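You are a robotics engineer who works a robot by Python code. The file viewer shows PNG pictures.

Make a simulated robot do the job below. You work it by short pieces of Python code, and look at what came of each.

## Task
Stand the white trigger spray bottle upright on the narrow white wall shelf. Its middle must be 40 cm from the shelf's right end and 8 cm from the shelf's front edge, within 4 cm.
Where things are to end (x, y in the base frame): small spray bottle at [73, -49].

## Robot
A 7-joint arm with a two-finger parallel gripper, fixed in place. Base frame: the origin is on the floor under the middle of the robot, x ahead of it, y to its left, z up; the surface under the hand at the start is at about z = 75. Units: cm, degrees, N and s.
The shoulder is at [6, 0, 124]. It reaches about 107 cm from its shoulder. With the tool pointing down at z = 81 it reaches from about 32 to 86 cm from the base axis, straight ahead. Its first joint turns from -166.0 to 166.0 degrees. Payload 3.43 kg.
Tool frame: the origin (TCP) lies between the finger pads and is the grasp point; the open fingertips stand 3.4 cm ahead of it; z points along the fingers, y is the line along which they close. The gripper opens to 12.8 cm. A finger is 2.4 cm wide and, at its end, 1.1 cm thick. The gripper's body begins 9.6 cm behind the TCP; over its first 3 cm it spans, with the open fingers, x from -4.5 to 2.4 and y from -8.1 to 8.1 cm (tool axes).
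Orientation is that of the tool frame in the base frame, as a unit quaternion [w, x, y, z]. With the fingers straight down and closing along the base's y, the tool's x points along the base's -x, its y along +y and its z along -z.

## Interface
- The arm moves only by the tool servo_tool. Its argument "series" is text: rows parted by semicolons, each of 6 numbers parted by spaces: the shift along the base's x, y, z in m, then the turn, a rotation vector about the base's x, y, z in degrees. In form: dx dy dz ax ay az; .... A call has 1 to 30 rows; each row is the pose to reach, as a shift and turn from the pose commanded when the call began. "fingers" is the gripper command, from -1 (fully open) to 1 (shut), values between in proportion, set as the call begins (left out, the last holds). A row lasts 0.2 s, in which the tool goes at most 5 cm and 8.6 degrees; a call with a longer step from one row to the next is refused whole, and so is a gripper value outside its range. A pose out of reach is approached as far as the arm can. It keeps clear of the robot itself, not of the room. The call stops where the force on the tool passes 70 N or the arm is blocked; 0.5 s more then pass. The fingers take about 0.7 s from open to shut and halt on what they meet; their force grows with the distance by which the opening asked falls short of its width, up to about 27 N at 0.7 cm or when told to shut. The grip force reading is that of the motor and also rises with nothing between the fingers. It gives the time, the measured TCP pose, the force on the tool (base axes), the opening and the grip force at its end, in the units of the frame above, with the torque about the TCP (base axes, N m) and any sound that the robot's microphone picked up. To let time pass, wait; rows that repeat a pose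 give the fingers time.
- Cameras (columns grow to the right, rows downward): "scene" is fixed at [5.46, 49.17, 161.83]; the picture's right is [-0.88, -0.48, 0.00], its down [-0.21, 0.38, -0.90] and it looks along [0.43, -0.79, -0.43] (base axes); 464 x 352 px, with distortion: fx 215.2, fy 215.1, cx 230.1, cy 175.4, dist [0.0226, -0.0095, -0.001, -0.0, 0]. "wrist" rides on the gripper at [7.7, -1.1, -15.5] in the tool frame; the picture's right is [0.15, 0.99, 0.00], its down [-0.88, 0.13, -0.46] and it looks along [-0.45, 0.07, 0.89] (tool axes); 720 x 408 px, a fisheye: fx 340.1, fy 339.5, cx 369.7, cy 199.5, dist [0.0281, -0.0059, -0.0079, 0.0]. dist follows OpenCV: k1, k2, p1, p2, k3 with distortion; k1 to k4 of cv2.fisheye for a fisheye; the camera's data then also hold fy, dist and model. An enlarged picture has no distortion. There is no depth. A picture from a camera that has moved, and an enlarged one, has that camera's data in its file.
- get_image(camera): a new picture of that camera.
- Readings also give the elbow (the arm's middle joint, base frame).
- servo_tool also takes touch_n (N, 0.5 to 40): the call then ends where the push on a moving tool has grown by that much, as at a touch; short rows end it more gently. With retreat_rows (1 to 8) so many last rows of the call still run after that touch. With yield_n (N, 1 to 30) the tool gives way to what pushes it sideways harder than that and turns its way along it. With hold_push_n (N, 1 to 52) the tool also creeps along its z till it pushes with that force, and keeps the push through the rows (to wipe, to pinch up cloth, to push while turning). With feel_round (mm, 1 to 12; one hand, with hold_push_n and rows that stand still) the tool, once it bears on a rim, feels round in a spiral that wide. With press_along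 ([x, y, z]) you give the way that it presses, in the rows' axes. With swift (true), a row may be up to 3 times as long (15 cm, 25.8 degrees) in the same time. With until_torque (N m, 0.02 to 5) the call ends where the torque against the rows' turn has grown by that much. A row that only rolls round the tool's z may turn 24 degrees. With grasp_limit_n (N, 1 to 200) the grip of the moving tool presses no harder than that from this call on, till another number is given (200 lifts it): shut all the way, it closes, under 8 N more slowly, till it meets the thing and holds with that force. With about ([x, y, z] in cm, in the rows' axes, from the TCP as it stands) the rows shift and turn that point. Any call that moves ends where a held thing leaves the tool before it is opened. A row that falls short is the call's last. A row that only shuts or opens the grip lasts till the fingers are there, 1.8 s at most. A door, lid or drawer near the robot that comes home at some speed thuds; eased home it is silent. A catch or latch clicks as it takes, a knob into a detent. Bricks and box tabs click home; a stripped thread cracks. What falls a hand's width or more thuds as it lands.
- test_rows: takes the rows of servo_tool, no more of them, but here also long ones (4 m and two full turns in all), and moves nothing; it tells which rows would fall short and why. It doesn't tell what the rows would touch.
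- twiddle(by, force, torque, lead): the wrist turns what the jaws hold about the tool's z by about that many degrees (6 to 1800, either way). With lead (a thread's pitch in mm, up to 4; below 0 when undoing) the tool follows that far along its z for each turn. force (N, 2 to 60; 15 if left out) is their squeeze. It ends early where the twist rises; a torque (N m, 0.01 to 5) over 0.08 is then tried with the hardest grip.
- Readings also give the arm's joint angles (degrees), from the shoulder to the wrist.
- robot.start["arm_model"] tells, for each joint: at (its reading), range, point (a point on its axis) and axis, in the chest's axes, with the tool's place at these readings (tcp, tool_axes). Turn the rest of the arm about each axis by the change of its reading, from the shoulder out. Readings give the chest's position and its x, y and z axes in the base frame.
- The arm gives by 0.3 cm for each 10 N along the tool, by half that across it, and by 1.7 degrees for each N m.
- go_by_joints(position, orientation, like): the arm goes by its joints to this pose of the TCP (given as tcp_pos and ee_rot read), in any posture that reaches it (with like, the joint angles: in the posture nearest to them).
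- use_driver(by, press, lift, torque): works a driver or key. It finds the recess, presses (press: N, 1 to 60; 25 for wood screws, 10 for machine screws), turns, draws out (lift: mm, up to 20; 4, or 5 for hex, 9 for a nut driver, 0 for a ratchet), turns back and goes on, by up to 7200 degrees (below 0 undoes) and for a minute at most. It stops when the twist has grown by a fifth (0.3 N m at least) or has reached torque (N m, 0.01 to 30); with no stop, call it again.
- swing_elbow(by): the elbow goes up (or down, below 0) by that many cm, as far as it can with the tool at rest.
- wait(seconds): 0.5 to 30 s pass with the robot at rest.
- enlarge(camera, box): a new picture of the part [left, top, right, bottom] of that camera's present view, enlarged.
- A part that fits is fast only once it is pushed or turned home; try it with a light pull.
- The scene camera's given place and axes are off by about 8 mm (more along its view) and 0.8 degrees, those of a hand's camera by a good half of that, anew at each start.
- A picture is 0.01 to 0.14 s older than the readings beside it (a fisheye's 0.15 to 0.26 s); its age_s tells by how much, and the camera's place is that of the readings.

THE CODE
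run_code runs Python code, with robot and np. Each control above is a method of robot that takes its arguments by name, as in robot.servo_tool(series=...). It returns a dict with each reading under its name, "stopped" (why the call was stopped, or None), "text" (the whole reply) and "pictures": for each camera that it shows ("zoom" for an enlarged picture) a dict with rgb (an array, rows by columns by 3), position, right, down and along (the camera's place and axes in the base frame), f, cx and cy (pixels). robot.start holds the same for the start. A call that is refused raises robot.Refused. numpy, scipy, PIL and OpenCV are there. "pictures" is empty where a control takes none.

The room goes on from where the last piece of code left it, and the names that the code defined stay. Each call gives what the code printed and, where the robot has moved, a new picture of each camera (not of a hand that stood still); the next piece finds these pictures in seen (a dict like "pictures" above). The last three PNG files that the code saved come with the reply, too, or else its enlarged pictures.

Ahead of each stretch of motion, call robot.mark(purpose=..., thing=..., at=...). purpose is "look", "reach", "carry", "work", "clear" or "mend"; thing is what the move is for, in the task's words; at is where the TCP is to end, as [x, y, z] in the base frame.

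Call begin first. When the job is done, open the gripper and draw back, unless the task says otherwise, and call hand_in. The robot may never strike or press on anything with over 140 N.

Request:
begin()

```text
The code runs in /workdir/runs/start0.
time_s: 0.0
tcp_pos: [64.88, -3.06, 134.76]
ee_rot: [0.0, 0.0, 1.0, 0.001]
wrist_force: [-0.9, -0.3, 0.5]
torque: [-0.01, 0.0, 0.02]
finger_gap: 12.77
grasp_force: 0.2
joint angles: [42.9, 112.7, -67.5, 77.9, 109.5, -115.2, 44.0]
elbow: [37.63, -24.34, 142.31]
chest position: [6.1, 0.03, 123.95]
chest axes: [[1.0, 0.0, 0.0001], [0.0, 1.0, 0.0], [-0.0001, 0.0, 1.0]]
at 0 s; pictures: scene, wrist
```

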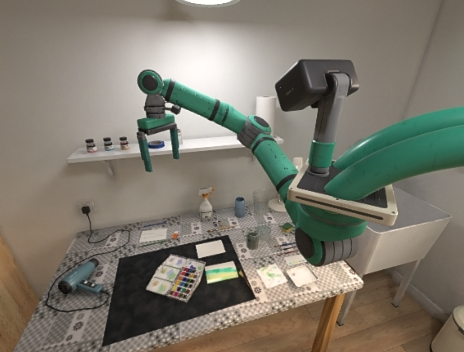

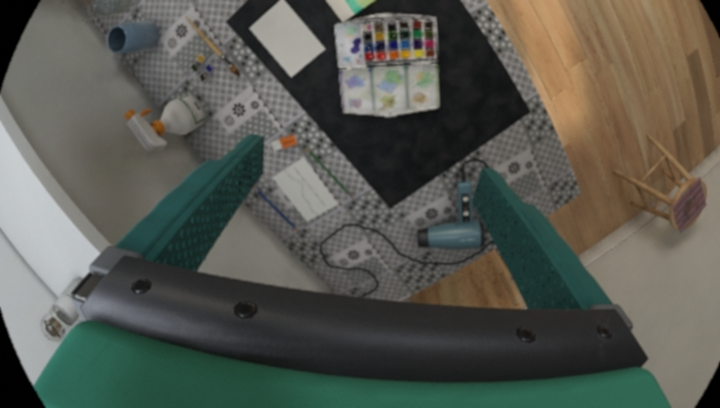

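```python
import numpy as np, cv2
from PIL import Image
st=robot.start
print(st.keys())
print(st['arm_model'])
for k,v in st['pictures'].items():
    print(k,{a:b for a,b in v.items() if a!='rgb'})
z1=robot.enlarge(camera='scene',box=[50,70,310,267])
print(z1['text'])
p=z1['pictures']['zoom'];print({a:b for a,b in p.items() if a!='rgb'},p['rgb'].shape)
z2=robot.enlarge(camera='scene',box=[170,175,250,235])
z3=robot.enlarge(camera='wrist',box=[100,60,240,180])
```

```text
dict_keys(['stopped', 'text', 'time_s', 'tcp_pos', 'ee_rot', 'wrist_force', 'torque', 'finger_gap', 'grasp_force', 'joint angles', 'elbow', 'chest position', 'chest axes', 'pictures', 'arm_model'])
{'at': [42.94, 112.69, -67.51, 77.92, 109.5, -115.16, 43.97], 'range': [[-164.0, 164.0], [-84.0, 124.0], [-147.0, 147.0], [2.0, 147.0], [-164.0, 164.0], [-115.0, 115.0], [-172.0, 172.0]], 'point': [[0.01, 0.01, 10.02], [0.01, 0.01, 0.02], [8.81, -8.19, 5.04], [31.48, -24.16, 18.21], [41.74, -19.57, 24.69], [58.81, -3.11, 35.85], [58.82, -3.11, 28.85]], 'axis': [[-0.0001, 0.0, -1.0], [-0.6813, -0.732, 0.0001], [0.6754, -0.6286, 0.3857], [-0.5214, -0.0372, 0.8525], [0.6513, 0.6281, 0.4258], [0.6938, -0.7202, 0.0013], [0.0014, -0.0005, -1.0]], 'slides': [False, False, False, False, False, False, False], 'tcp': [58.85, -3.12, 10.75], 'tool_axes': [[-1.0, 0.0008, -0.0014], [0.0008, 1.0, -0.0005], [0.0014, -0.0005, -1.0]]}
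scene {'position': array([  5.46,  49.17, 161.83]), 'right': array([-0.8774, -0.4798,  0.    ]), 'down': array([-0.2074,  0.3793, -0.9017]), 'along': array([ 0.4326, -0.7912, -0.4323]), 'f': 215.2, 'cx': 230.1, 'cy': 175.4, 'fy': 215.1, 'dist': array([ 0.0226, -0.0095, -0.001 , -0.    ,  0.    ]), 'model': 'radial', 'age_s': 0.1}
wrist {'position': array([ 57.03,  -4.35, 150.29]), 'right': array([-0.1454,  0.9893, -0.0015]), 'down': array([0.8805, 0.1301, 0.4559]), 'along': array([ 0.4514,  0.065 , -0.89  ]), 'f': 340.1, 'cx': 369.7, 'cy': 199.5, 'fy': 339.5, 'dist': array([ 0.0281, -0.0059, -0.0079,  0.    ]), 'model': 'fisheye', 'age_s': 0.226}
1.80 times; it has an f, cx and cy of its own
{'position': array([  5.46,  49.17, 161.83]), 'right': array([-0.8774, -0.4798,  0.    ]), 'down': array([-0.2074,  0.3793, -0.9017]), 'along': array([ 0.4326, -0.7912, -0.4323]), 'f': 387.2, 'cx': 320.5, 'cy': 189.1, 'age_s': 0.1} (354, 464, 3)
at 0 s; pictures: 002_zoom.png, 003_zoom.png, 004_zoom.png
```

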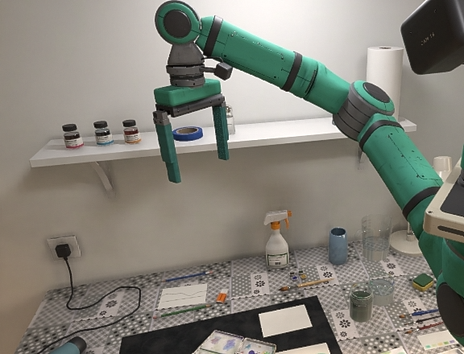

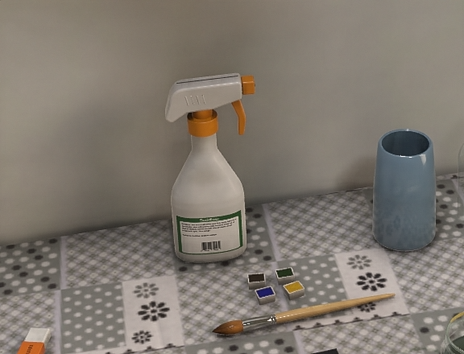

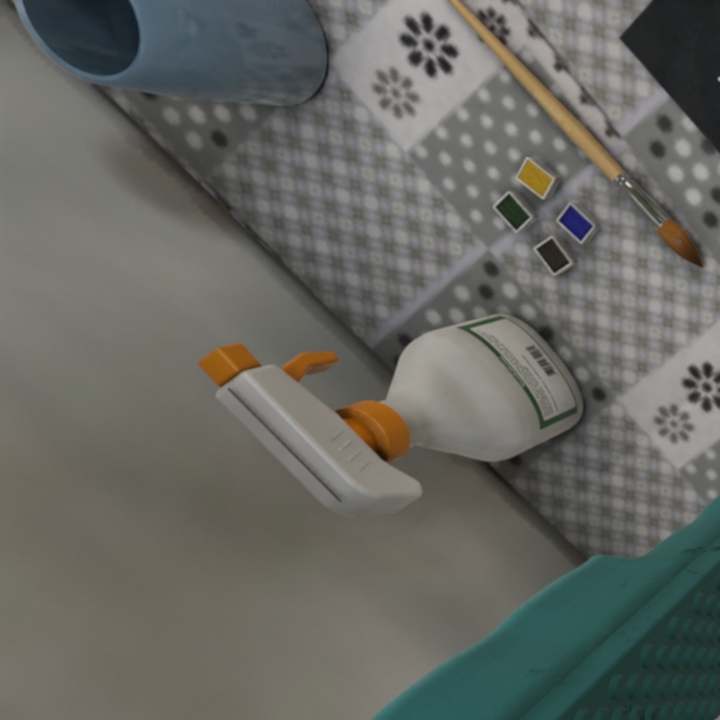

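```python
Z2=z2['pictures']['zoom'];Z3=z3['pictures']['zoom'];Z1=z1['pictures']['zoom']
S0=st['pictures']['scene'];W0=st['pictures']['wrist']
def ray(p,u,v):
    f=p['f'];fy=p.get('fy',f)
    K=np.array([[f,0,p['cx']],[0,fy,p['cy']],[0,0,1.]])
    pt=np.array([[[u,v]]],float)
    if p.get('model')=='fisheye':
        x,y=cv2.fisheye.undistortPoints(pt,K,np.array(p['dist'],float))[0,0]
    elif 'dist' in p:
        x,y=cv2.undistortPoints(pt,K,np.array(p['dist'],float))[0,0]
    else:
        x,y=(u-p['cx'])/f,(v-p['cy'])/fy
    d=x*p['right']+y*p['down']+p['along']
    return np.array(p['position'],float),d/np.linalg.norm(d)
def proj(p,X):
    X=np.array(X,float)-p['position']
    c=np.array([X@p['right'],X@p['down'],X@p['along']])
    f=p['f'];fy=p.get('fy',f)
    K=np.array([[f,0,p['cx']],[0,fy,p['cy']],[0,0,1.]])
    if p.get('model')=='fisheye':
        return cv2.fisheye.projectPoints(c.reshape(1,1,3),np.zeros(3),np.zeros(3),K,np.array(p['dist'],float))[0].ravel()
    if 'dist' in p:
        return cv2.projectPoints(c.reshape(1,1,3),np.zeros(3),np.zeros(3),K,np.array(p['dist'],float))[0].ravel()
    return np.array([c[0]/c[2]*f+p['cx'],c[1]/c[2]*fy+p['cy']])
def tri(*rs):
    A=np.zeros((3,3));b=np.zeros(3)
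    for o,d in rs:
        M=np.eye(3)-np.outer(d,d);A+=M;b+=M@o
    X=np.linalg.solve(A,b)
    return X.round(2),[round(float(np.linalg.norm(np.cross(X-o,d))),2) for o,d in rs]
def onz(r,z):
    o,d=r;return (o+d*(z-o[2])/d[2]).round(2)
print('nozzle',tri(ray(Z2,248,85),ray(Z3,228,364)))
print('collar',tri(ray(Z2,203,124),ray(Z3,380,430)))
print('yellow',tri(ray(Z2,294,287),ray(Z3,535,177)))
print('blue',tri(ray(Z2,265,293),ray(Z3,575,222)))
print('brown',tri(ray(Z2,256,277),ray(Z3,553,256)))
print('green',tri(ray(Z2,284,272),ray(Z3,512,212)))
print('brush tip',tri(ray(Z2,213,331),ray(Z3,702,265)))
print('barcode',tri(ray(Z2,211,245),ray(Z3,541,358)))
a=robot.enlarge(camera='scene',box=[55,115,145,183])['pictures']['zoom']
b=robot.enlarge(camera='scene',box=[130,105,220,173])['pictures']['zoom']
c=robot.enlarge(camera='scene',box=[210,90,300,158])['pictures']['zoom']
```

```text
nozzle (array([ 73.35, -50.29,  94.22]), [0.91, 0.91])
collar (array([ 76.67, -45.65,  90.76]), [1.17, 1.17])
yellow (array([ 64.02, -43.62,  74.81]), [1.0, 1.0])
blue (array([ 66.35, -41.36,  74.72]), [1.0, 1.0])
brown (array([ 68.59, -42.95,  74.94]), [1.08, 1.08])
green (array([ 66.34, -45.33,  74.82]), [1.01, 1.01])
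brush tip (array([ 67.66, -33.15,  75.13]), [1.08, 1.08])
barcode (array([ 74.92, -43.54,  76.67]), [1.1, 1.1])
at 0 s; pictures: 005_zoom.png, 006_zoom.png, 007_zoom.png
```

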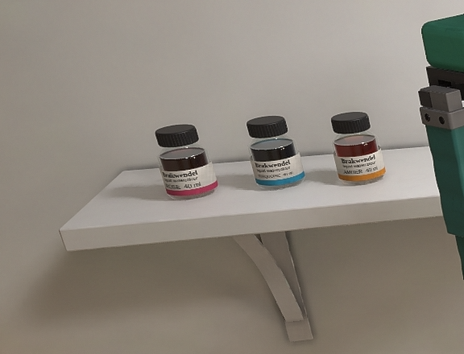

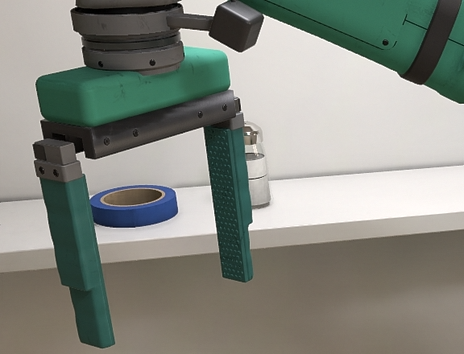

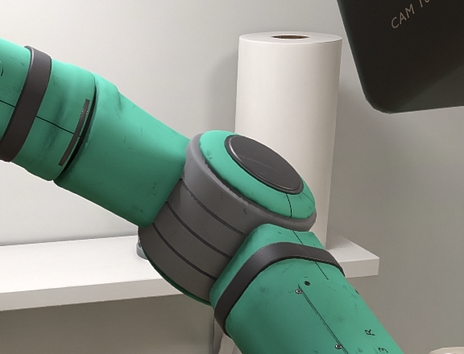

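```python
A5,B6,C7=a,b,c
W8=robot.enlarge(camera='wrist',box=[0,240,130,370])['pictures']['zoom']
W9=robot.enlarge(camera='wrist',box=[0,70,180,270])['pictures']['zoom']
S10=robot.enlarge(camera='scene',box=[155,120,195,150])['pictures']['zoom']
for p in (W8,W9,S10): print({a:b for a,b in p.items() if a!='rgb'},p['rgb'].shape)
```

```text
{'position': array([ 57.03,  -4.35, 150.29]), 'right': array([-0.1454,  0.9893, -0.0015]), 'down': array([0.8805, 0.1301, 0.4559]), 'along': array([ 0.4514,  0.065 , -0.89  ]), 'f': 359.6, 'cx': 771.1, 'cy': -51.3, 'age_s': 0.226} (720, 720, 3)
{'position': array([ 57.03,  -4.35, 150.29]), 'right': array([-0.1454,  0.9893, -0.0015]), 'down': array([0.8805, 0.1301, 0.4559]), 'along': array([ 0.4514,  0.065 , -0.89  ]), 'f': 287.1, 'cx': 615.6, 'cy': 615.6, 'age_s': 0.226} (720, 720, 3)
{'position': array([  5.46,  49.17, 161.83]), 'right': array([-0.8774, -0.4798,  0.    ]), 'down': array([-0.2074,  0.3793, -0.9017]), 'along': array([ 0.4326, -0.7912, -0.4323]), 'f': 2505.7, 'cx': 871.9, 'cy': 646.4, 'age_s': 0.1} (354, 464, 3)
at 0 s; pictures: 008_zoom.png, 009_zoom.png, 010_zoom.png
```

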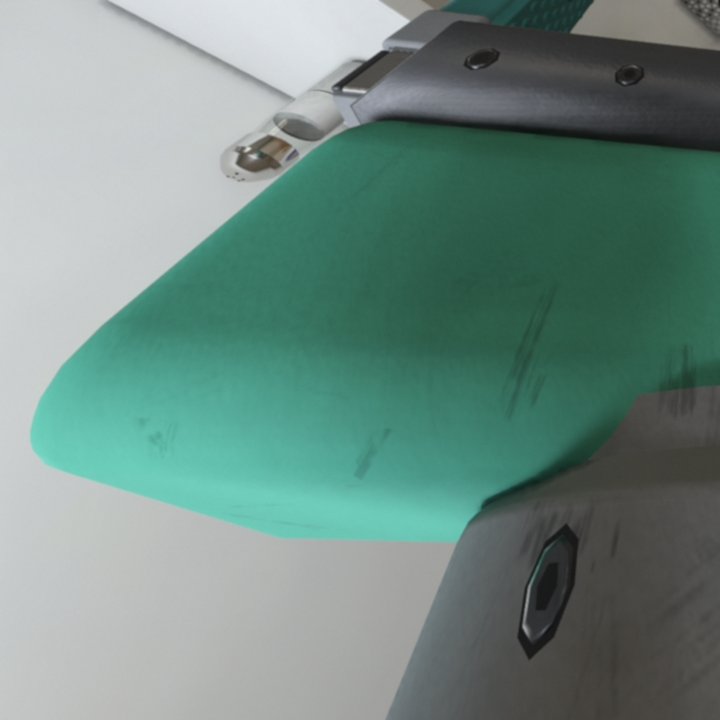

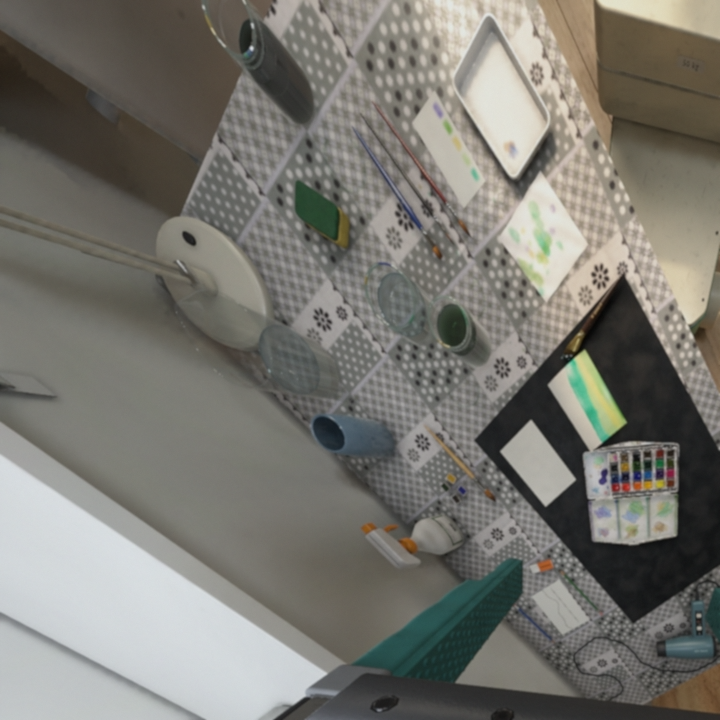

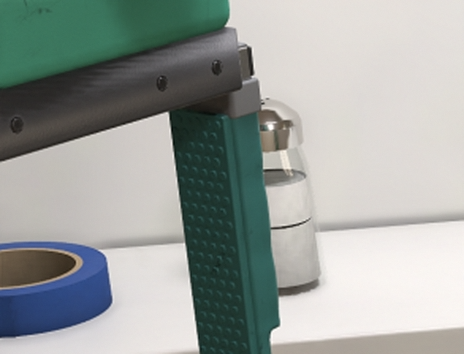

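```python
print('shaker',tri(ray(S10,265,98),ray(W8,232,172)))
def plane(p,a,b):
    o,d1=ray(p,*a);_,d2=ray(p,*b);n=np.cross(d1,d2);return o,n/np.linalg.norm(n)
def hit(r,pl):
    o,d=r;q,n=pl;return (o+d*((q-o)@n)/(d@n)).round(2)
front=plane(W9,(0,456),(322,672))
back=plane(W9,(0,612),(176,719))
for nm,r in [('FL',ray(A5,60,229)),('FR',ray(C7,379,258)),('mid',ray(C7,0,293)),('mid2',ray(B6,463,211))]:
    print(nm,hit(r,front),[onz(r,z) for z in (122,125,128)])
for nm,r in [('BL',ray(A5,124,170)),('mid',ray(C7,0,246)),('mid2',ray(B6,463,165))]:
    print(nm,hit(r,back),[onz(r,z) for z in (122,125,128)])
for z in (122,125,128):
    print(z,onz(ray(W9,0,456),z),onz(ray(W9,322,672),z),onz(ray(W9,0,612),z),onz(ray(W9,176,719),z))
# table back edge
print(onz(ray(Z3,100,85),75),onz(ray(Z3,585,560),75),onz(ray(Z2,0,241),75),onz(ray(Z2,463,174),75))
F1=robot.enlarge(camera='scene',box=[130,125,195,175])['pictures']['zoom']
F2=robot.enlarge(camera='wrist',box=[200,110,300,210])['pictures']['zoom']
F3=robot.enlarge(camera='wrist',box=[440,130,540,230])['pictures']['zoom']
```

```text
shaker (array([ 91.41, -43.67, 132.83]), [1.02, 1.02])
FL [118.79   2.21 124.59] [array([126.67,  -1.06, 122.  ]), array([117.54,   2.73, 125.  ]), array([108.41,   6.51, 128.  ])]
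FR [ 37.5  -75.75 125.44] [array([ 40.53, -87.56, 122.  ]), array([ 37.89, -77.26, 125.  ]), array([ 35.25, -66.96, 128.  ])]
mid [ 69.74 -45.31 124.88] [array([ 74.74, -52.66, 122.  ]), array([ 69.52, -44.99, 125.  ]), array([ 64.31, -37.32, 128.  ])]
mid2 [ 65.64 -48.97 125.05] [array([ 70.62, -57.11, 122.  ]), array([ 65.72, -49.1 , 125.  ]), array([ 60.81, -41.1 , 128.  ])]
BL [185.02 -35.86 108.61] [array([139.84, -14.47, 122.  ]), array([129.72,  -9.67, 125.  ]), array([119.6 ,  -4.88, 128.  ])]
mid [ 81.65 -63.25 124.  ] [array([ 85.68, -69.2 , 122.  ]), array([ 79.64, -60.28, 125.  ]), array([ 73.6 , -51.36, 128.  ])]
mid2 [ 75.31 -64.98 124.93] [array([ 80.85, -74.04, 122.  ]), array([ 75.17, -64.76, 125.  ]), array([ 69.49, -55.48, 128.  ])]
122 [ 63.82 -57.16 122.  ] [ 84.4  -36.97 122.  ] [ 80.87 -69.58 122.  ] [ 95.78 -59.21 122.  ]
125 [ 63.1  -51.56 125.  ] [ 81.5  -33.51 125.  ] [ 78.34 -62.66 125.  ] [ 91.68 -53.39 125.  ]
128 [ 62.38 -45.96 128.  ] [ 78.6  -30.05 128.  ] [ 75.81 -55.75 128.  ] [ 87.57 -47.57 128.  ]
[ 63.31 -68.63  75.  ] [ 90.63 -41.93  75.  ] [ 97.42 -35.3   75.  ] [ 56.27 -73.7   75.  ]
at 0 s; pictures: 011_zoom.png, 012_zoom.png, 013_zoom.png
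```

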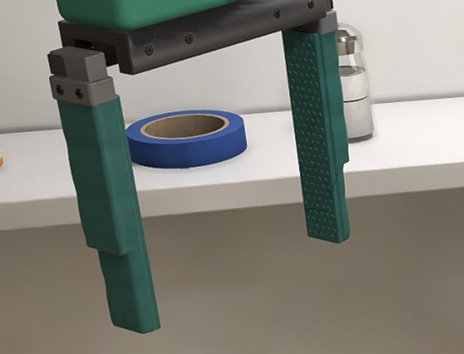

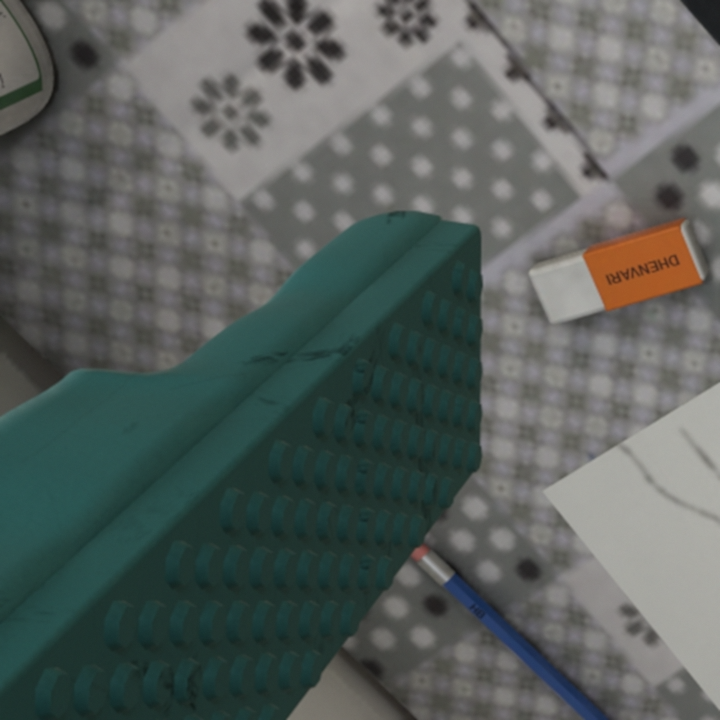

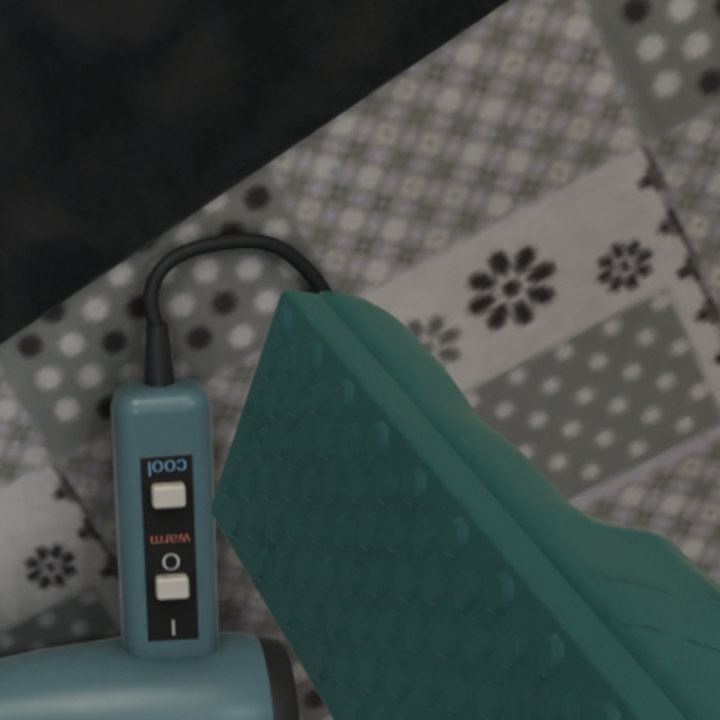

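```python
def projN(p,X):
    X=np.asarray(X,float)-p['position']
    c=np.stack([X@p['right'],X@p['down'],X@p['along']],-1)
    return np.stack([c[...,0]/c[...,2]*p['f']+p['cx'],c[...,1]/c[...,2]*p['f']+p['cy']],-1),c[...,2]
res=0.125
xs=np.arange(0,130,res);ys=np.arange(-90,60,res)
GX,GY=np.meshgrid(xs,ys);G=np.stack([GX,GY,np.full_like(GX,75)],-1)
def mosaic(pics):
    out=np.zeros(GX.shape+(3,),np.uint8);best=np.full(GX.shape,-1.)
    for p in pics:
        uv,z=projN(p,G);h,w=p['rgb'].shape[:2]
        m=np.minimum(np.minimum(uv[...,0],w-1-uv[...,0]),np.minimum(uv[...,1],h-1-uv[...,1]))
        m=np.where((z>0)&(m>0),p['f']+m*0.5,-1)
        im=cv2.remap(p['rgb'],uv[...,0].astype(np.float32),uv[...,1].astype(np.float32),cv2.INTER_LINEAR)
        s=m>best;out[s]=im[s];best[s]=m[s]
    return out
sp=[robot.enlarge(camera='scene',box=[x,y,x+92,y+70])['pictures']['zoom'] for x in (20,100,180,260) for y in (190,240,280)]
wp=[robot.enlarge(camera='wrist',box=[x,y,x+150,y+150])['pictures']['zoom'] for x in (100,220,340,450) for y in (0,130)]
MS=mosaic(sp);MW=mosaic(wp)
Image.fromarray(MS[::-1]).save('ms.png');Image.fromarray(MW[::-1]).save('mw.png')
```

```text
at 0 s; pictures: ms.png, mw.png
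```

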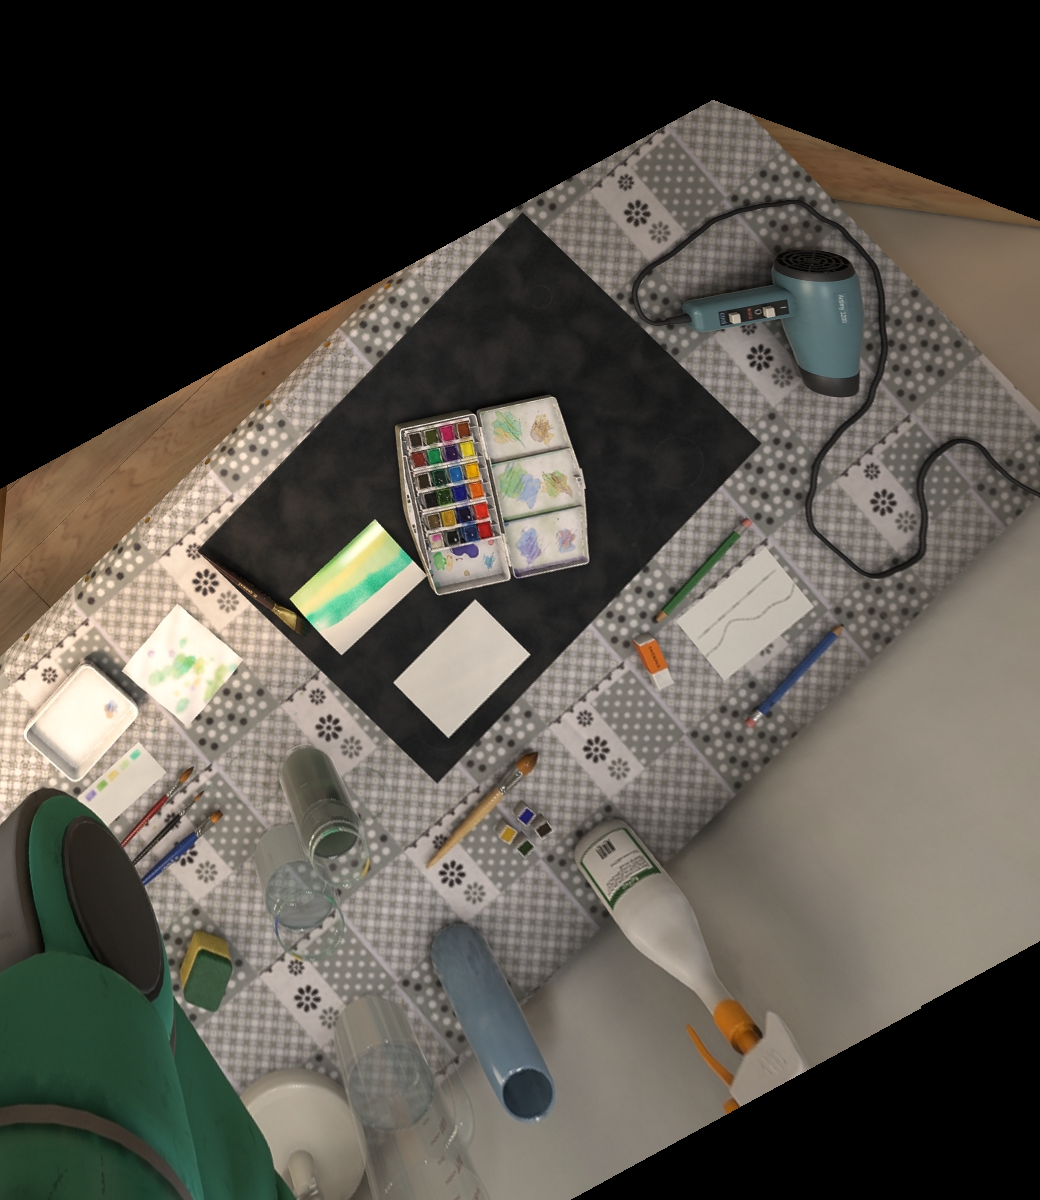

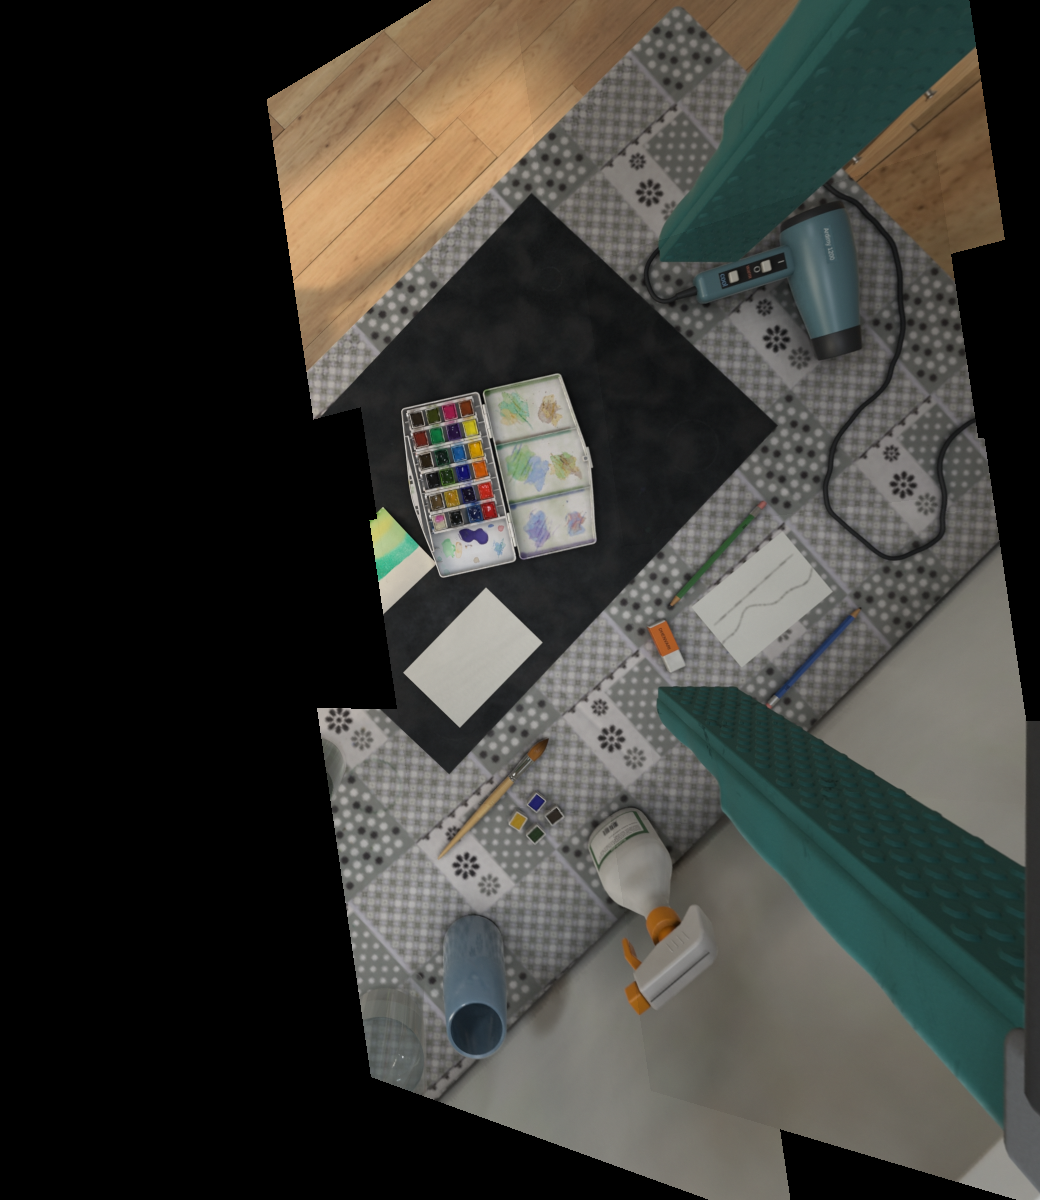

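```python
from scipy.spatial.transform import Rotation as Rot
from scipy.optimize import least_squares
pairs=[((522,213),(531,193)),((761,442),(777,425)),((438,782),(449,773)),((475,600),(486,588)),((529,654),(542,642)),((448,737),(460,727)),((394,682),(404,672)),
((637,212),(649,192)),((626,182),(637,161)),((760,357),(776,338)),((883,501),(903,484)),((872,471),(891,453)),((596,749),(611,738)),((585,718),(599,707)),((619,769),(634,758)),((452,874),(465,865)),((475,894),(489,885)),((329,728),(338,720)),((351,747),(362,739)),
((767,546),(784,529)),((814,607),(833,591)),((724,680),(742,666)),((676,621),(693,607))]
def m2w(u,v): return np.array([xs[0]+u*res,ys[-1]-v*res,75.])
def unit(v): v=np.array(v,float);return v/np.linalg.norm(v)
def q2R(q): return Rot.from_quat([q[1],q[2],q[3],q[0]]).as_matrix()
R0=q2R(st['ee_rot']);P0=np.array(st['tcp_pos'])
def corr(r,cam,x,Rt=None):
    o,d=r
    if cam=='s': return o+x[0:3],Rot.from_rotvec(np.radians(x[3:6])).apply(d)
    Rt=R0 if Rt is None else Rt
    return o+Rt@x[6:9],Rot.from_rotvec(Rt@np.radians(x[9:12])).apply(d)
def ang(r,X):
    o,d=r;return np.degrees(np.cross(d,unit(X-o)))
def onz2(r,z): o,d=r;return o+d*(z-o[2])/d[2]
g=12.77/2
def resid(x):
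    out=[x[0:3]/0.6,x[3:6]/0.5,x[6:9]/0.3,x[9:12]/0.3,[(x[12]-75)/0.5],[(x[13]-1.15)/0.1,(x[14]-3.4)/0.1,(x[15]-g)/0.1]]
    for a,b in pairs:
        rs=corr((S0['position'],unit(m2w(*a)-S0['position'])),'s',x)
        rw=corr((W0['position'],unit(m2w(*b)-W0['position'])),'w',x)
        out.append((onz2(rs,x[12])-onz2(rw,x[12]))[:2]/0.15)
    w,t,gg=x[13:16]
    for p,uv,T,cam in [(F2,(481,228),(w,-gg,t),'w'),(F2,(481,462),(-w,-gg,t),'w'),(F3,(283,292),(w,gg,t),'w'),(F3,(212,508),(-w,gg,t),'w'),
                      (F1,(307,236),(-w,-gg,t),'s'),(F1,(338,244),(w,-gg,t),'s'),(F1,(160,327),(w,gg,t),'s')]:
        out.append(ang(corr(ray(p,*uv),cam,x),P0+R0@np.array(T))/(0.15 if cam=='w' else 0.08))
    for (p,a),(q,b) in [((S10,(265,98)),(W8,(232,172))),((Z2,(248,85)),(Z3,(228,364)))]:
        o1,d1=corr(ray(p,*a),'s',x);o2,d2=corr(ray(q,*b),'w',x)
        out.append([(o1-o2)@unit(np.cross(d1,d2))/0.4])
    return np.concatenate([np.ravel(o) for o in out])
x0=np.r_[np.zeros(12),75,1.15,3.4,g]
sol=least_squares(resid,x0);X=sol.x
print(X.round(2),sol.cost,np.sqrt(np.diag(np.linalg.inv(sol.jac.T@sol.jac))).round(2))
print(sol.fun[16:].round(1))
def rs(p,u,v): return corr(ray(p,u,v),'s',X)
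def rw(p,u,v,Rt=None): return corr(ray(p,u,v),'w',X,Rt)
print('nozzle',tri(rs(Z2,248,85),rw(Z3,228,364)))
print('collar',tri(rs(Z2,203,124),rw(Z3,380,430)))
print('barcode',tri(rs(Z2,211,245),rw(Z3,541,358)))
print('shaker',tri(rs(S10,265,98),rw(W8,232,172)))
o,d1=rw(W9,0,456);_,d2=rw(W9,322,672);front=(o,unit(np.cross(d1,d2)))
for nm,r in [('FL',rs(A5,60,229)),('FR',rs(C7,379,258)),('mid',rs(C7,0,293)),('mid2',rs(B6,463,211))]:
    print(nm,hit(r,front),[onz(r,z) for z in (124,125,126)])
for nm,r in [('BL',rs(A5,124,170)),('mid',rs(C7,0,246)),('mid2',rs(B6,463,165))]:
    print(nm,[onz(r,z) for z in (124,125,126)])
print(onz(rw(Z3,100,85),75),onz(rw(Z3,585,560),75),onz(rs(Z2,0,241),75),onz(rs(Z2,463,174),75))
```

```text
[ 2.900e-01  7.200e-01  1.070e+00  3.400e-01 -2.700e-01  8.400e-01
 -4.300e-01  7.000e-02  5.300e-01  4.000e-02 -1.600e-01 -9.000e-02
  7.535e+01  1.160e+00  3.380e+00  6.480e+00] 12.424516660103341 [0.36 0.35 0.26 0.12 0.13 0.18 0.08 0.07 0.16 0.14 0.19 0.17 0.35 0.03
 0.09 0.05]
[-0.3 -0.6  0.3  0.3  1.   0.3  0.1 -0.1 -0.2 -0.2 -0.1 -0.1  0.2  0.
 -0.3  0.5  0.1  0.1 -0.1 -0.  -0.2  0.5  0.2  0.   0.   0.2  0.4  0.4
  0.5  0.2  0.3 -0.3 -0.  -0.3  0.4  0.7 -0.7  0.7  0.2 -1.1 -0.2 -0.6
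 -0.7 -0.5 -1.1 -0.3  0.2 -0.3  0.1  0.1 -0.2  0.1 -0.2  0.2  0.  -0.1
  0.1 -0.   0.1  0.1  0.  -0.2 -0.2  0.   0.1  0.   0.2  0.2  0.1]
nozzle (array([ 73.72, -47.25,  96.39]), [0.02, 0.02])
collar (array([ 77.22, -43.21,  92.54]), [0.12, 0.12])
barcode (array([ 75.89, -41.68,  78.05]), [0.02, 0.02])
shaker (array([ 84.75, -34.1 , 136.34]), [0.04, 0.04])
FL [117.39   5.82 126.74] [array([125.84,   2.48, 124.  ]), array([122.76,   3.7 , 125.  ]), array([119.67,   4.92, 126.  ])]
FR [ 38.77 -70.63 127.02] [array([ 41.55, -80.76, 124.  ]), array([ 40.63, -77.4 , 125.  ]), array([ 39.71, -74.04, 126.  ])]
mid [ 69.82 -40.92 126.68] [array([ 74.56, -47.64, 124.  ]), array([ 72.79, -45.13, 125.  ]), array([ 71.02, -42.62, 126.  ])]
mid2 [ 65.85 -44.5  126.82] [array([ 70.55, -51.89, 124.  ]), array([ 68.89, -49.28, 125.  ]), array([ 67.22, -46.66, 126.  ])]
BL [array([138.92, -10.49, 124.  ]), array([135.5 ,  -8.94, 125.  ]), array([132.08,  -7.38, 126.  ])]
mid [array([ 85.31, -63.38, 124.  ]), array([ 83.26, -60.47, 125.  ]), array([ 81.22, -57.56, 126.  ])]
mid2 [array([ 80.6 , -67.99, 124.  ]), array([ 78.68, -64.96, 125.  ]), array([ 76.75, -61.93, 126.  ])]
[ 64.  -68.2  75. ] [ 91.14 -41.66  75.  ] [100.42 -33.65  75.  ] [ 59.1 -72.5  75. ]
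at 0 s; pictures: none, as the robot has not moved
```

```python
a1=tri(rs(Z2,240,75),rw(Z3,228,389));a2=tri(rs(Z2,179,84),rw(Z3,343,502));print(a1,a2)
d=a2[0]-a1[0];print(np.degrees(np.arctan2(d[1],d[0])))
for z in (97,97.5):
    d=onz(rw(Z3,343,502),z)-onz(rw(Z3,228,389),z);print(np.degrees(np.arctan2(d[1],d[0])))
BS=robot.enlarge(camera='scene',box=[180,184,232,224])['pictures']['zoom']
BW=robot.enlarge(camera='wrist',box=[145,85,210,150])['pictures']['zoom']
CS=robot.enlarge(camera='scene',box=[125,65,215,133])['pictures']['zoom']
```

```text
(array([ 74.49, -46.71,  97.6 ]), [0.14, 0.14]) (array([ 79.72, -42.71,  97.06]), [0.15, 0.15])
37.409422757263115
41.153969909952664
41.17785988148459
at 0 s; pictures: 034_zoom.png, 035_zoom.png, 036_zoom.png
```

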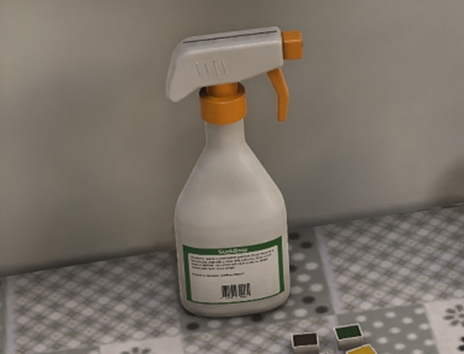

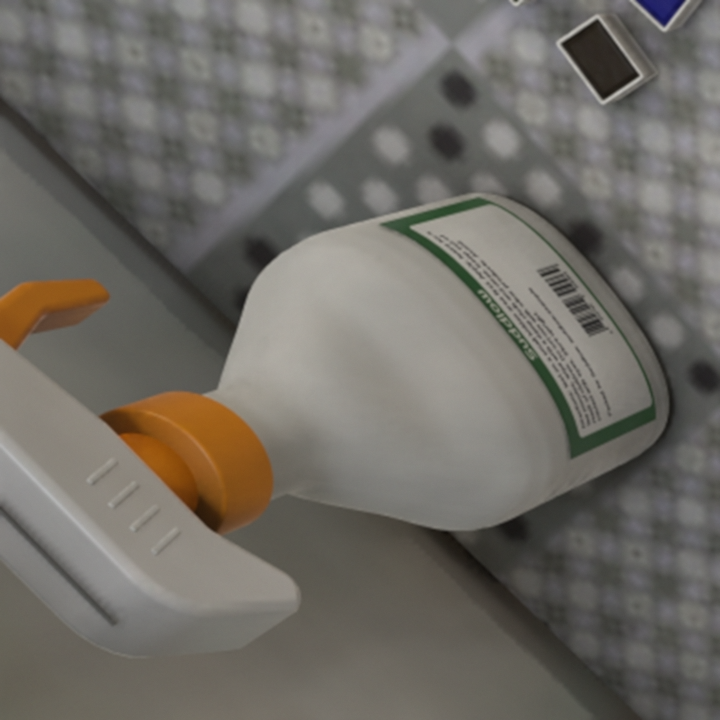

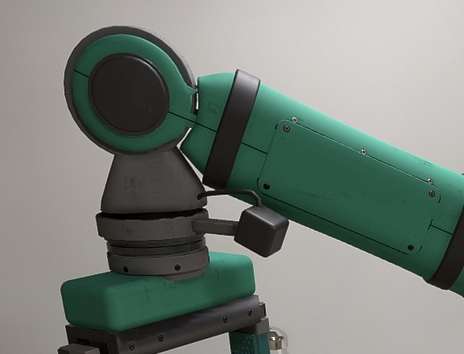

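```python
L=[tri(rs(BS,183,245),rw(BW,571,457)),tri(rs(BS,282,236),rw(BW,381,224)),tri(rs(BS,187,300),rw(BW,655,419)),tri(rs(BS,285,291),rw(BW,481,198))]
for l in L: print(l)
for i in (0,2):
    d=L[i][0]-L[i+1][0];print(np.degrees(np.arctan2(d[1],d[0])),np.linalg.norm(d),(L[i][0]+L[i+1][0])/2)
print('barcode',tri(rs(BS,236,291),rw(BW,572,301)))
print('collar',tri(rs(BS,223,104),rw(BW,190,463)))
C=tri(rs(BS,223,104),rw(BW,190,463))[0]
t=np.array([np.cos(np.radians(41)),np.sin(np.radians(41)),0]);n=np.array([t[1],-t[0],0])
for uv in [(174,215),(286,205),(177,260),(289,250),(180,295),(291,287),(206,145),(245,143),(190,178),(268,174),(200,105),(246,103)]:
    h=hit(rs(BS,*uv),(C,n));print(uv,round((h-C)@t,2),h[2])
AM=st['arm_model'];CH=np.array(st['chest position'])
def fk(q):
    R=np.eye(3);p=np.zeros(3);pts=[]
    for i in range(7):
        a=np.array(AM['axis'][i]);c=np.array(AM['point'][i])
        pts.append(R@c+p+CH)
        Ri=Rot.from_rotvec(unit(a)*np.radians(q[i]-AM['at'][i])).as_matrix()
        p=p+R@(c-Ri@c);R=R@Ri
    return R@np.array(AM['tcp'])+p+CH,R@np.array(AM['tool_axes']).T,np.array(pts)
def toolR(yaw,pitch,up):
    nn=np.array([np.cos(np.radians(yaw)),np.sin(np.radians(yaw)),0]);s,c=np.sin(np.radians(pitch)),np.cos(np.radians(pitch))
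    z=nn*c+np.array([0,0,-s]);x=(nn*s+np.array([0,0,c]))*up
    return np.stack([x,np.cross(z,x),z],1)
def rows(poses,P,R):
    return '; '.join(' '.join('%.5f'%v for v in np.r_[(p-P)/100,np.degrees(Rot.from_matrix(r@R.T).as_rotvec())]) for p,r in poses)
from scipy.spatial.transform import Slerp
for up in (1,-1):
  for pitch in (25,35):
    Rg=toolR(-49,pitch,up);Pg=np.array([77.2,-43.2,81.5])
    sl=Slerp([0,1],Rot.from_matrix([R0,Rg]))
    pre=Pg-14*Rg[:,2]
    poses=[(P0+(pre-P0)*s,sl(s).as_matrix()) for s in np.linspace(0.1,1,10)]+[(Pg,Rg),(Pg-18*n+[0,0,14],Rg),(Pg-18*n+[0,0,55],Rg),(np.array([73,-49,136]),Rg),(np.array([73,-49,133]),Rg)]
    print(up,pitch,np.degrees(Rot.from_matrix(Rg@R0.T).magnitude()),robot.test_rows(series=rows(poses,P0,R0))['text'])
```

```text
(array([ 79.51, -40.46,  81.49]), [0.02, 0.02])
(array([ 73.84, -44.83,  81.51]), [0.06, 0.06])
(array([ 79.58, -40.49,  76.53]), [0.02, 0.02])
(array([ 73.86, -44.85,  76.54]), [0.07, 0.07])
37.62227173159899 7.158645123205926 [ 76.675 -42.645  81.5  ]
37.31601817026605 7.192224968672767 [ 76.72  -42.67   76.535]
barcode (array([ 76.17, -42.01,  77.59]), [0.03, 0.03])
collar (array([ 77.46, -43.61,  92.35]), [0.04, 0.04])
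(174, 215) 4.04 83.48
(286, 205) -4.15 83.19
(177, 260) 4.09 79.52
(289, 250) -4.19 79.18
(180, 295) 4.08 76.36
(291, 287) -4.2 75.8
(206, 145) 1.37 89.12
(245, 143) -1.42 88.92
(190, 178) 2.68 86.49
(268, 174) -2.95 86.06
(200, 105) 1.59 92.49
(246, 103) -1.67 92.24
1 25 139.11592419839087 every row is in reach
1 35 136.88718503393676 every row is in reach
-1 25 79.78835131428909 every row is in reach
-1 35 72.40129890366947 every row is in reach
at 0 s; pictures: scene, wrist
```

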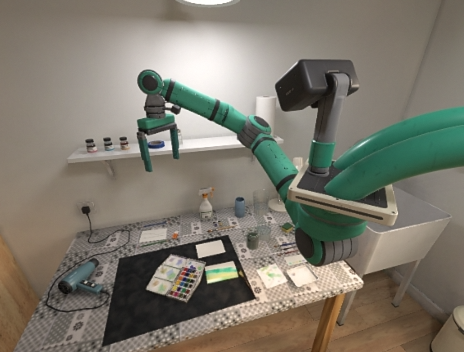

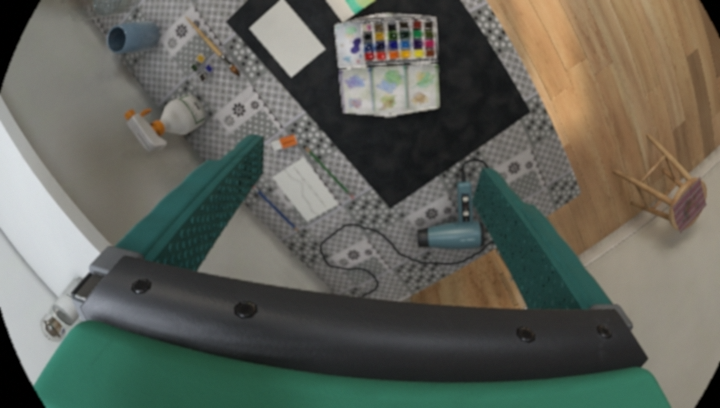

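```python
LS=robot.enlarge(camera='scene',box=[235,140,345,224])['pictures']['zoom']
LW=robot.enlarge(camera='wrist',box=[0,0,110,110])['pictures']['zoom']
print(onz(rw(W9,205,280),77))
for z in (100,110,120): print(onz(rs(S0,297,163),z),onz(rw(W9,0,215),z))
```

```text
[ 38.83 -81.28  77.  ]
[  36.46 -106.25  100.  ] [ 42.5  -77.47 100.  ]
[ 31.58 -81.43 110.  ] [ 45.51 -62.76 110.  ]
[ 26.69 -56.6  120.  ] [ 48.51 -48.05 120.  ]
at 0 s; pictures: 042_zoom.png, 043_zoom.png
```

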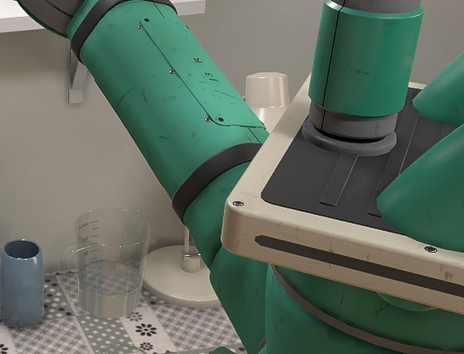

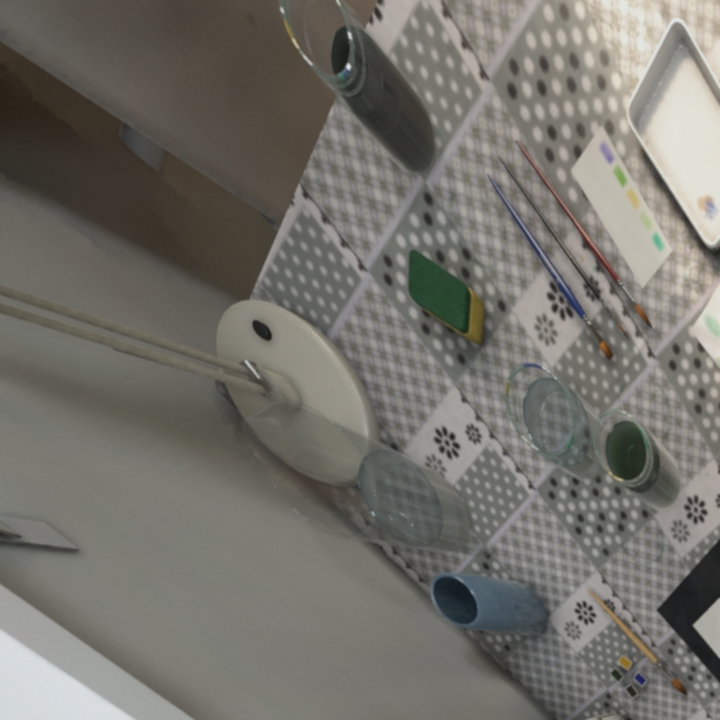

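```python
q0=np.array(st['joint angles']);rng=np.array(AM['range'])
SH=CH.copy()
def swivel(pts):
    w=unit(pts[5]-SH);e=pts[3]-SH;e=e-w*(e@w)
    r=unit(np.cross(w,[0,0,1]));u=np.cross(r,w)
    return np.degrees(np.arctan2(e@u,e@r))
def ik(P,R,sw,qi):
    def f(q):
        p,r,pts=fk(q)
        o=np.r_[p-P,np.degrees(Rot.from_matrix(r@R.T).as_rotvec())]
        return np.r_[o,0.1*(swivel(pts)-sw)] if sw is not None else np.r_[o,0.01*(q-qi)]
    s=least_squares(f,np.clip(qi,rng[:,0]+.01,rng[:,1]-.01),bounds=(rng[:,0],rng[:,1]));return s.x,s.cost
NS=np.array([0.697,-0.717,0]);TS=np.array([0.717,0.697,0]);FR=np.array([38.77,-70.63,126.8])
Rg=toolR(-52.5,33,-1);Pg=np.array([77.45,-43.6,81.0]);ng=unit(Rg[:,2]*[1,1,0])
pre=Pg-13*Rg[:,2]
print(pre,swivel(fk(q0)[2]))
for sw in (0,25,45,60):
    q,c=ik(pre,Rg,sw,q0);print(sw,q.round(1),round(c,4),fk(q)[2][3].round(1))
qp,_=ik(pre,Rg,45,q0)
for s in np.linspace(0,1,11):
    p,r,pts=fk(q0+(qp-q0)*s);print(p.round(1),round((p-FR)@NS,1),pts[3].round(1),pts[5].round(1))
print('min-motion servo path')
q=q0.copy();sl=Slerp([0,1],Rot.from_matrix([R0,Rg]))
for s in np.linspace(0.05,1,20):
    q,c=ik(P0+(pre-P0)*s,sl(s).as_matrix(),None,q);pts=fk(q)[2]
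    if round(s*20)%4==0: print(q.round(0),pts[3].round(1),round(swivel(pts)))
print('carry')
q=qp.copy()
way=[pre,Pg,Pg-15*ng+[0,0,14],Pg-15*ng+[0,0,55],np.array([73,-49,136])]
for a,b in zip(way[:-1],way[1:]):
    for s in np.linspace(0.125,1,8):
        q,c=ik(a+(b-a)*s,Rg,None,q);pts=fk(q)[2]
        if round(s*8)%4==0: print(q.round(0),pts[3].round(1),round(swivel(pts)))
```

```text
[ 70.81284619 -34.95029275  88.08030746] -3.7115153655158233
0 [  67.6   74.9 -106.2   99.4   14.1  -81.7  100.1] 0.0 [ 25.6 -37.  111.6]
25 [  60.2   91.3 -122.8   99.4   25.3  -74.9  119.3] 0.0 [ 30.7 -36.  122.7]
45 [  50.8  102.3 -137.9   99.4   32.5  -67.1  134.1] 0.0 [ 35.4 -31.7 130.3]
60 [  44.4  107.1 -147.    99.4   35.6  -62.3  142.1] 0.0864 [ 38.  -28.2 133.5]
[ 64.9  -3.1 134.7] -30.2 [ 37.6 -24.1 142.2] [ 64.9  -3.  159.8]
[ 68.4  -6.3 129.3] -25.5 [ 37.7 -24.8 141. ] [ 67.   -3.1 154.2]
[ 71.1 -10.  124.1] -20.9 [ 37.8 -25.5 139.8] [ 68.7  -3.6 148.2]
[ 73.3 -14.1 119.2] -16.5 [ 37.8 -26.2 138.6] [ 69.7  -4.5 142.1]
[ 74.7 -18.2 114.5] -12.5 [ 37.7 -26.9 137.4] [ 70.1  -5.8 135.9]
[ 75.6 -22.1 110.1] -9.1 [ 37.5 -27.7 136.2] [ 69.8  -7.4 129.6]
[ 75.9 -25.7 105.9] -6.3 [ 37.3 -28.5 135. ] [ 68.9  -9.2 123.5]
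[ 75.6 -28.8 101.6] -4.3 [ 36.9 -29.3 133.7] [ 67.2 -11.3 117.5]
[ 74.8 -31.4  97.3] -3.0 [ 36.5 -30.1 132.6] [ 64.8 -13.5 111.8]
[ 73.2 -33.4  92.8] -2.7 [ 36.  -30.9 131.4] [ 61.7 -15.9 106.6]
[ 70.8 -35.   88.1] -3.2 [ 35.4 -31.7 130.3] [ 58.  -18.2 101.7]
min-motion servo path
[  53.  107.  -71.   94.   97. -104.   53.] [ 33.8 -30.8 137.6] -2
[ 61. 101. -78. 106.  80. -95.  64.] [ 30.4 -35.2 132.7] 0
[ 65.  94. -88. 111.  59. -88.  76.] [ 27.9 -37.7 127. ] 2
[ 67.  86. -99. 109.  37. -85.  89.] [ 26.4 -38.4 120.2] 3
[  67.   77. -108.   99.   15.  -81.  102.] [ 26.  -37.1 112.7] 2
carry
[  50.   97. -140.   87.   31.  -60.  131.] [ 36.3 -31.4 126.4] 46
[  48.   91. -141.   73.   32.  -52.  127.] [ 37.3 -30.4 121.9] 46
[  51.  102. -138.   94.   33.  -63.  131.] [ 35.6 -31.7 129.7] 46
[  52.  110. -134.  110.   38.  -71.  135.] [ 33.9 -31.2 136.5] 46
[  64.  124. -112.  114.   55.  -72.  115.] [ 25.4 -31.6 147. ] 39
[ 72. 124. -84. 103.  67. -85.  89.] [ 21.1 -32.7 148.6] 23
[ 73. 121. -86.  93.  65. -78.  79.] [ 20.8 -34.5 146.3] 20
[ 72. 117. -88.  80.  64. -71.  69.] [ 22.  -35.4 143.8] 16
at 0 s; pictures: none, as the robot has not moved
```

```python
qp,_=ik(pre,Rg,40,q0)
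def R2q(R): q=Rot.from_matrix(R).as_quat();return [float(v) for v in (q[3],q[0],q[1],q[2])]
robot.mark(purpose='reach',thing='white trigger spray bottle',at=[float(v) for v in Pg])
r=robot.go_by_joints(position=[float(v) for v in pre],orientation=R2q(Rg),like=[float(v) for v in qp])
print(r['text'])
```

```text
time_s: 2.8
tcp_pos: [70.78, -34.88, 87.97]
ee_rot: [0.428, 0.39, 0.787, -0.211]
wrist_force: [-0.5, 0.7, 0.1]
torque: [0.0, 0.01, -0.01]
finger_gap: 12.77
grasp_force: 0.0
joint angles: [56.4, 96.3, -129.0, 99.2, 28.7, -71.8, 125.9]
elbow: [32.47, -34.87, 126.35]
chest position: [6.1, 0.02, 123.95]
chest axes: [[1.0, 0.0, 0.0001], [0.0, 1.0, 0.0001], [-0.0001, -0.0001, 1.0]]
at 3 s; pictures: scene, wrist
```

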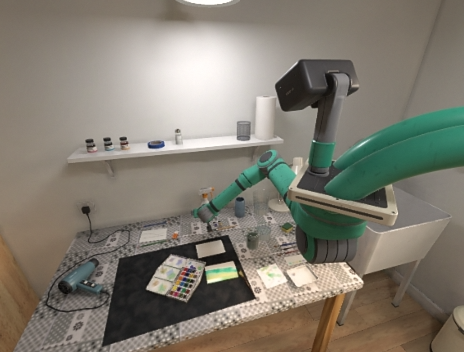

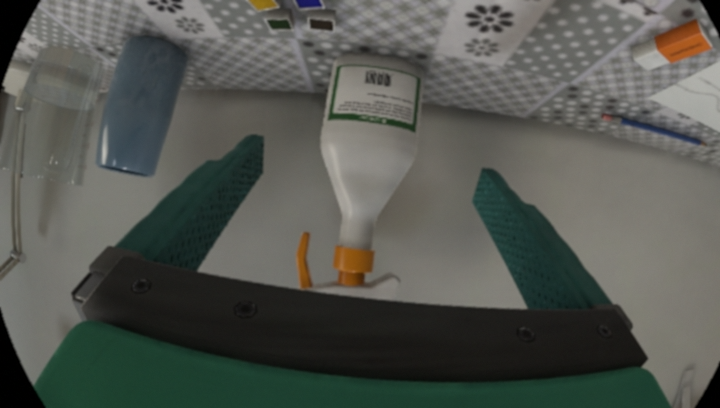

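```python
R1=q2R(r['ee_rot']);P1=np.array(r['tcp_pos'])
B1=robot.enlarge(camera='wrist',box=[305,35,440,170])['pictures']['zoom']
SH1=robot.enlarge(camera='scene',box=[165,90,295,188])['pictures']['zoom']
SA1=robot.enlarge(camera='scene',box=[180,140,320,246])['pictures']['zoom']
W1=seen['wrist']
```

```text
at 3 s; pictures: 046_zoom.png, 047_zoom.png, 048_zoom.png
```

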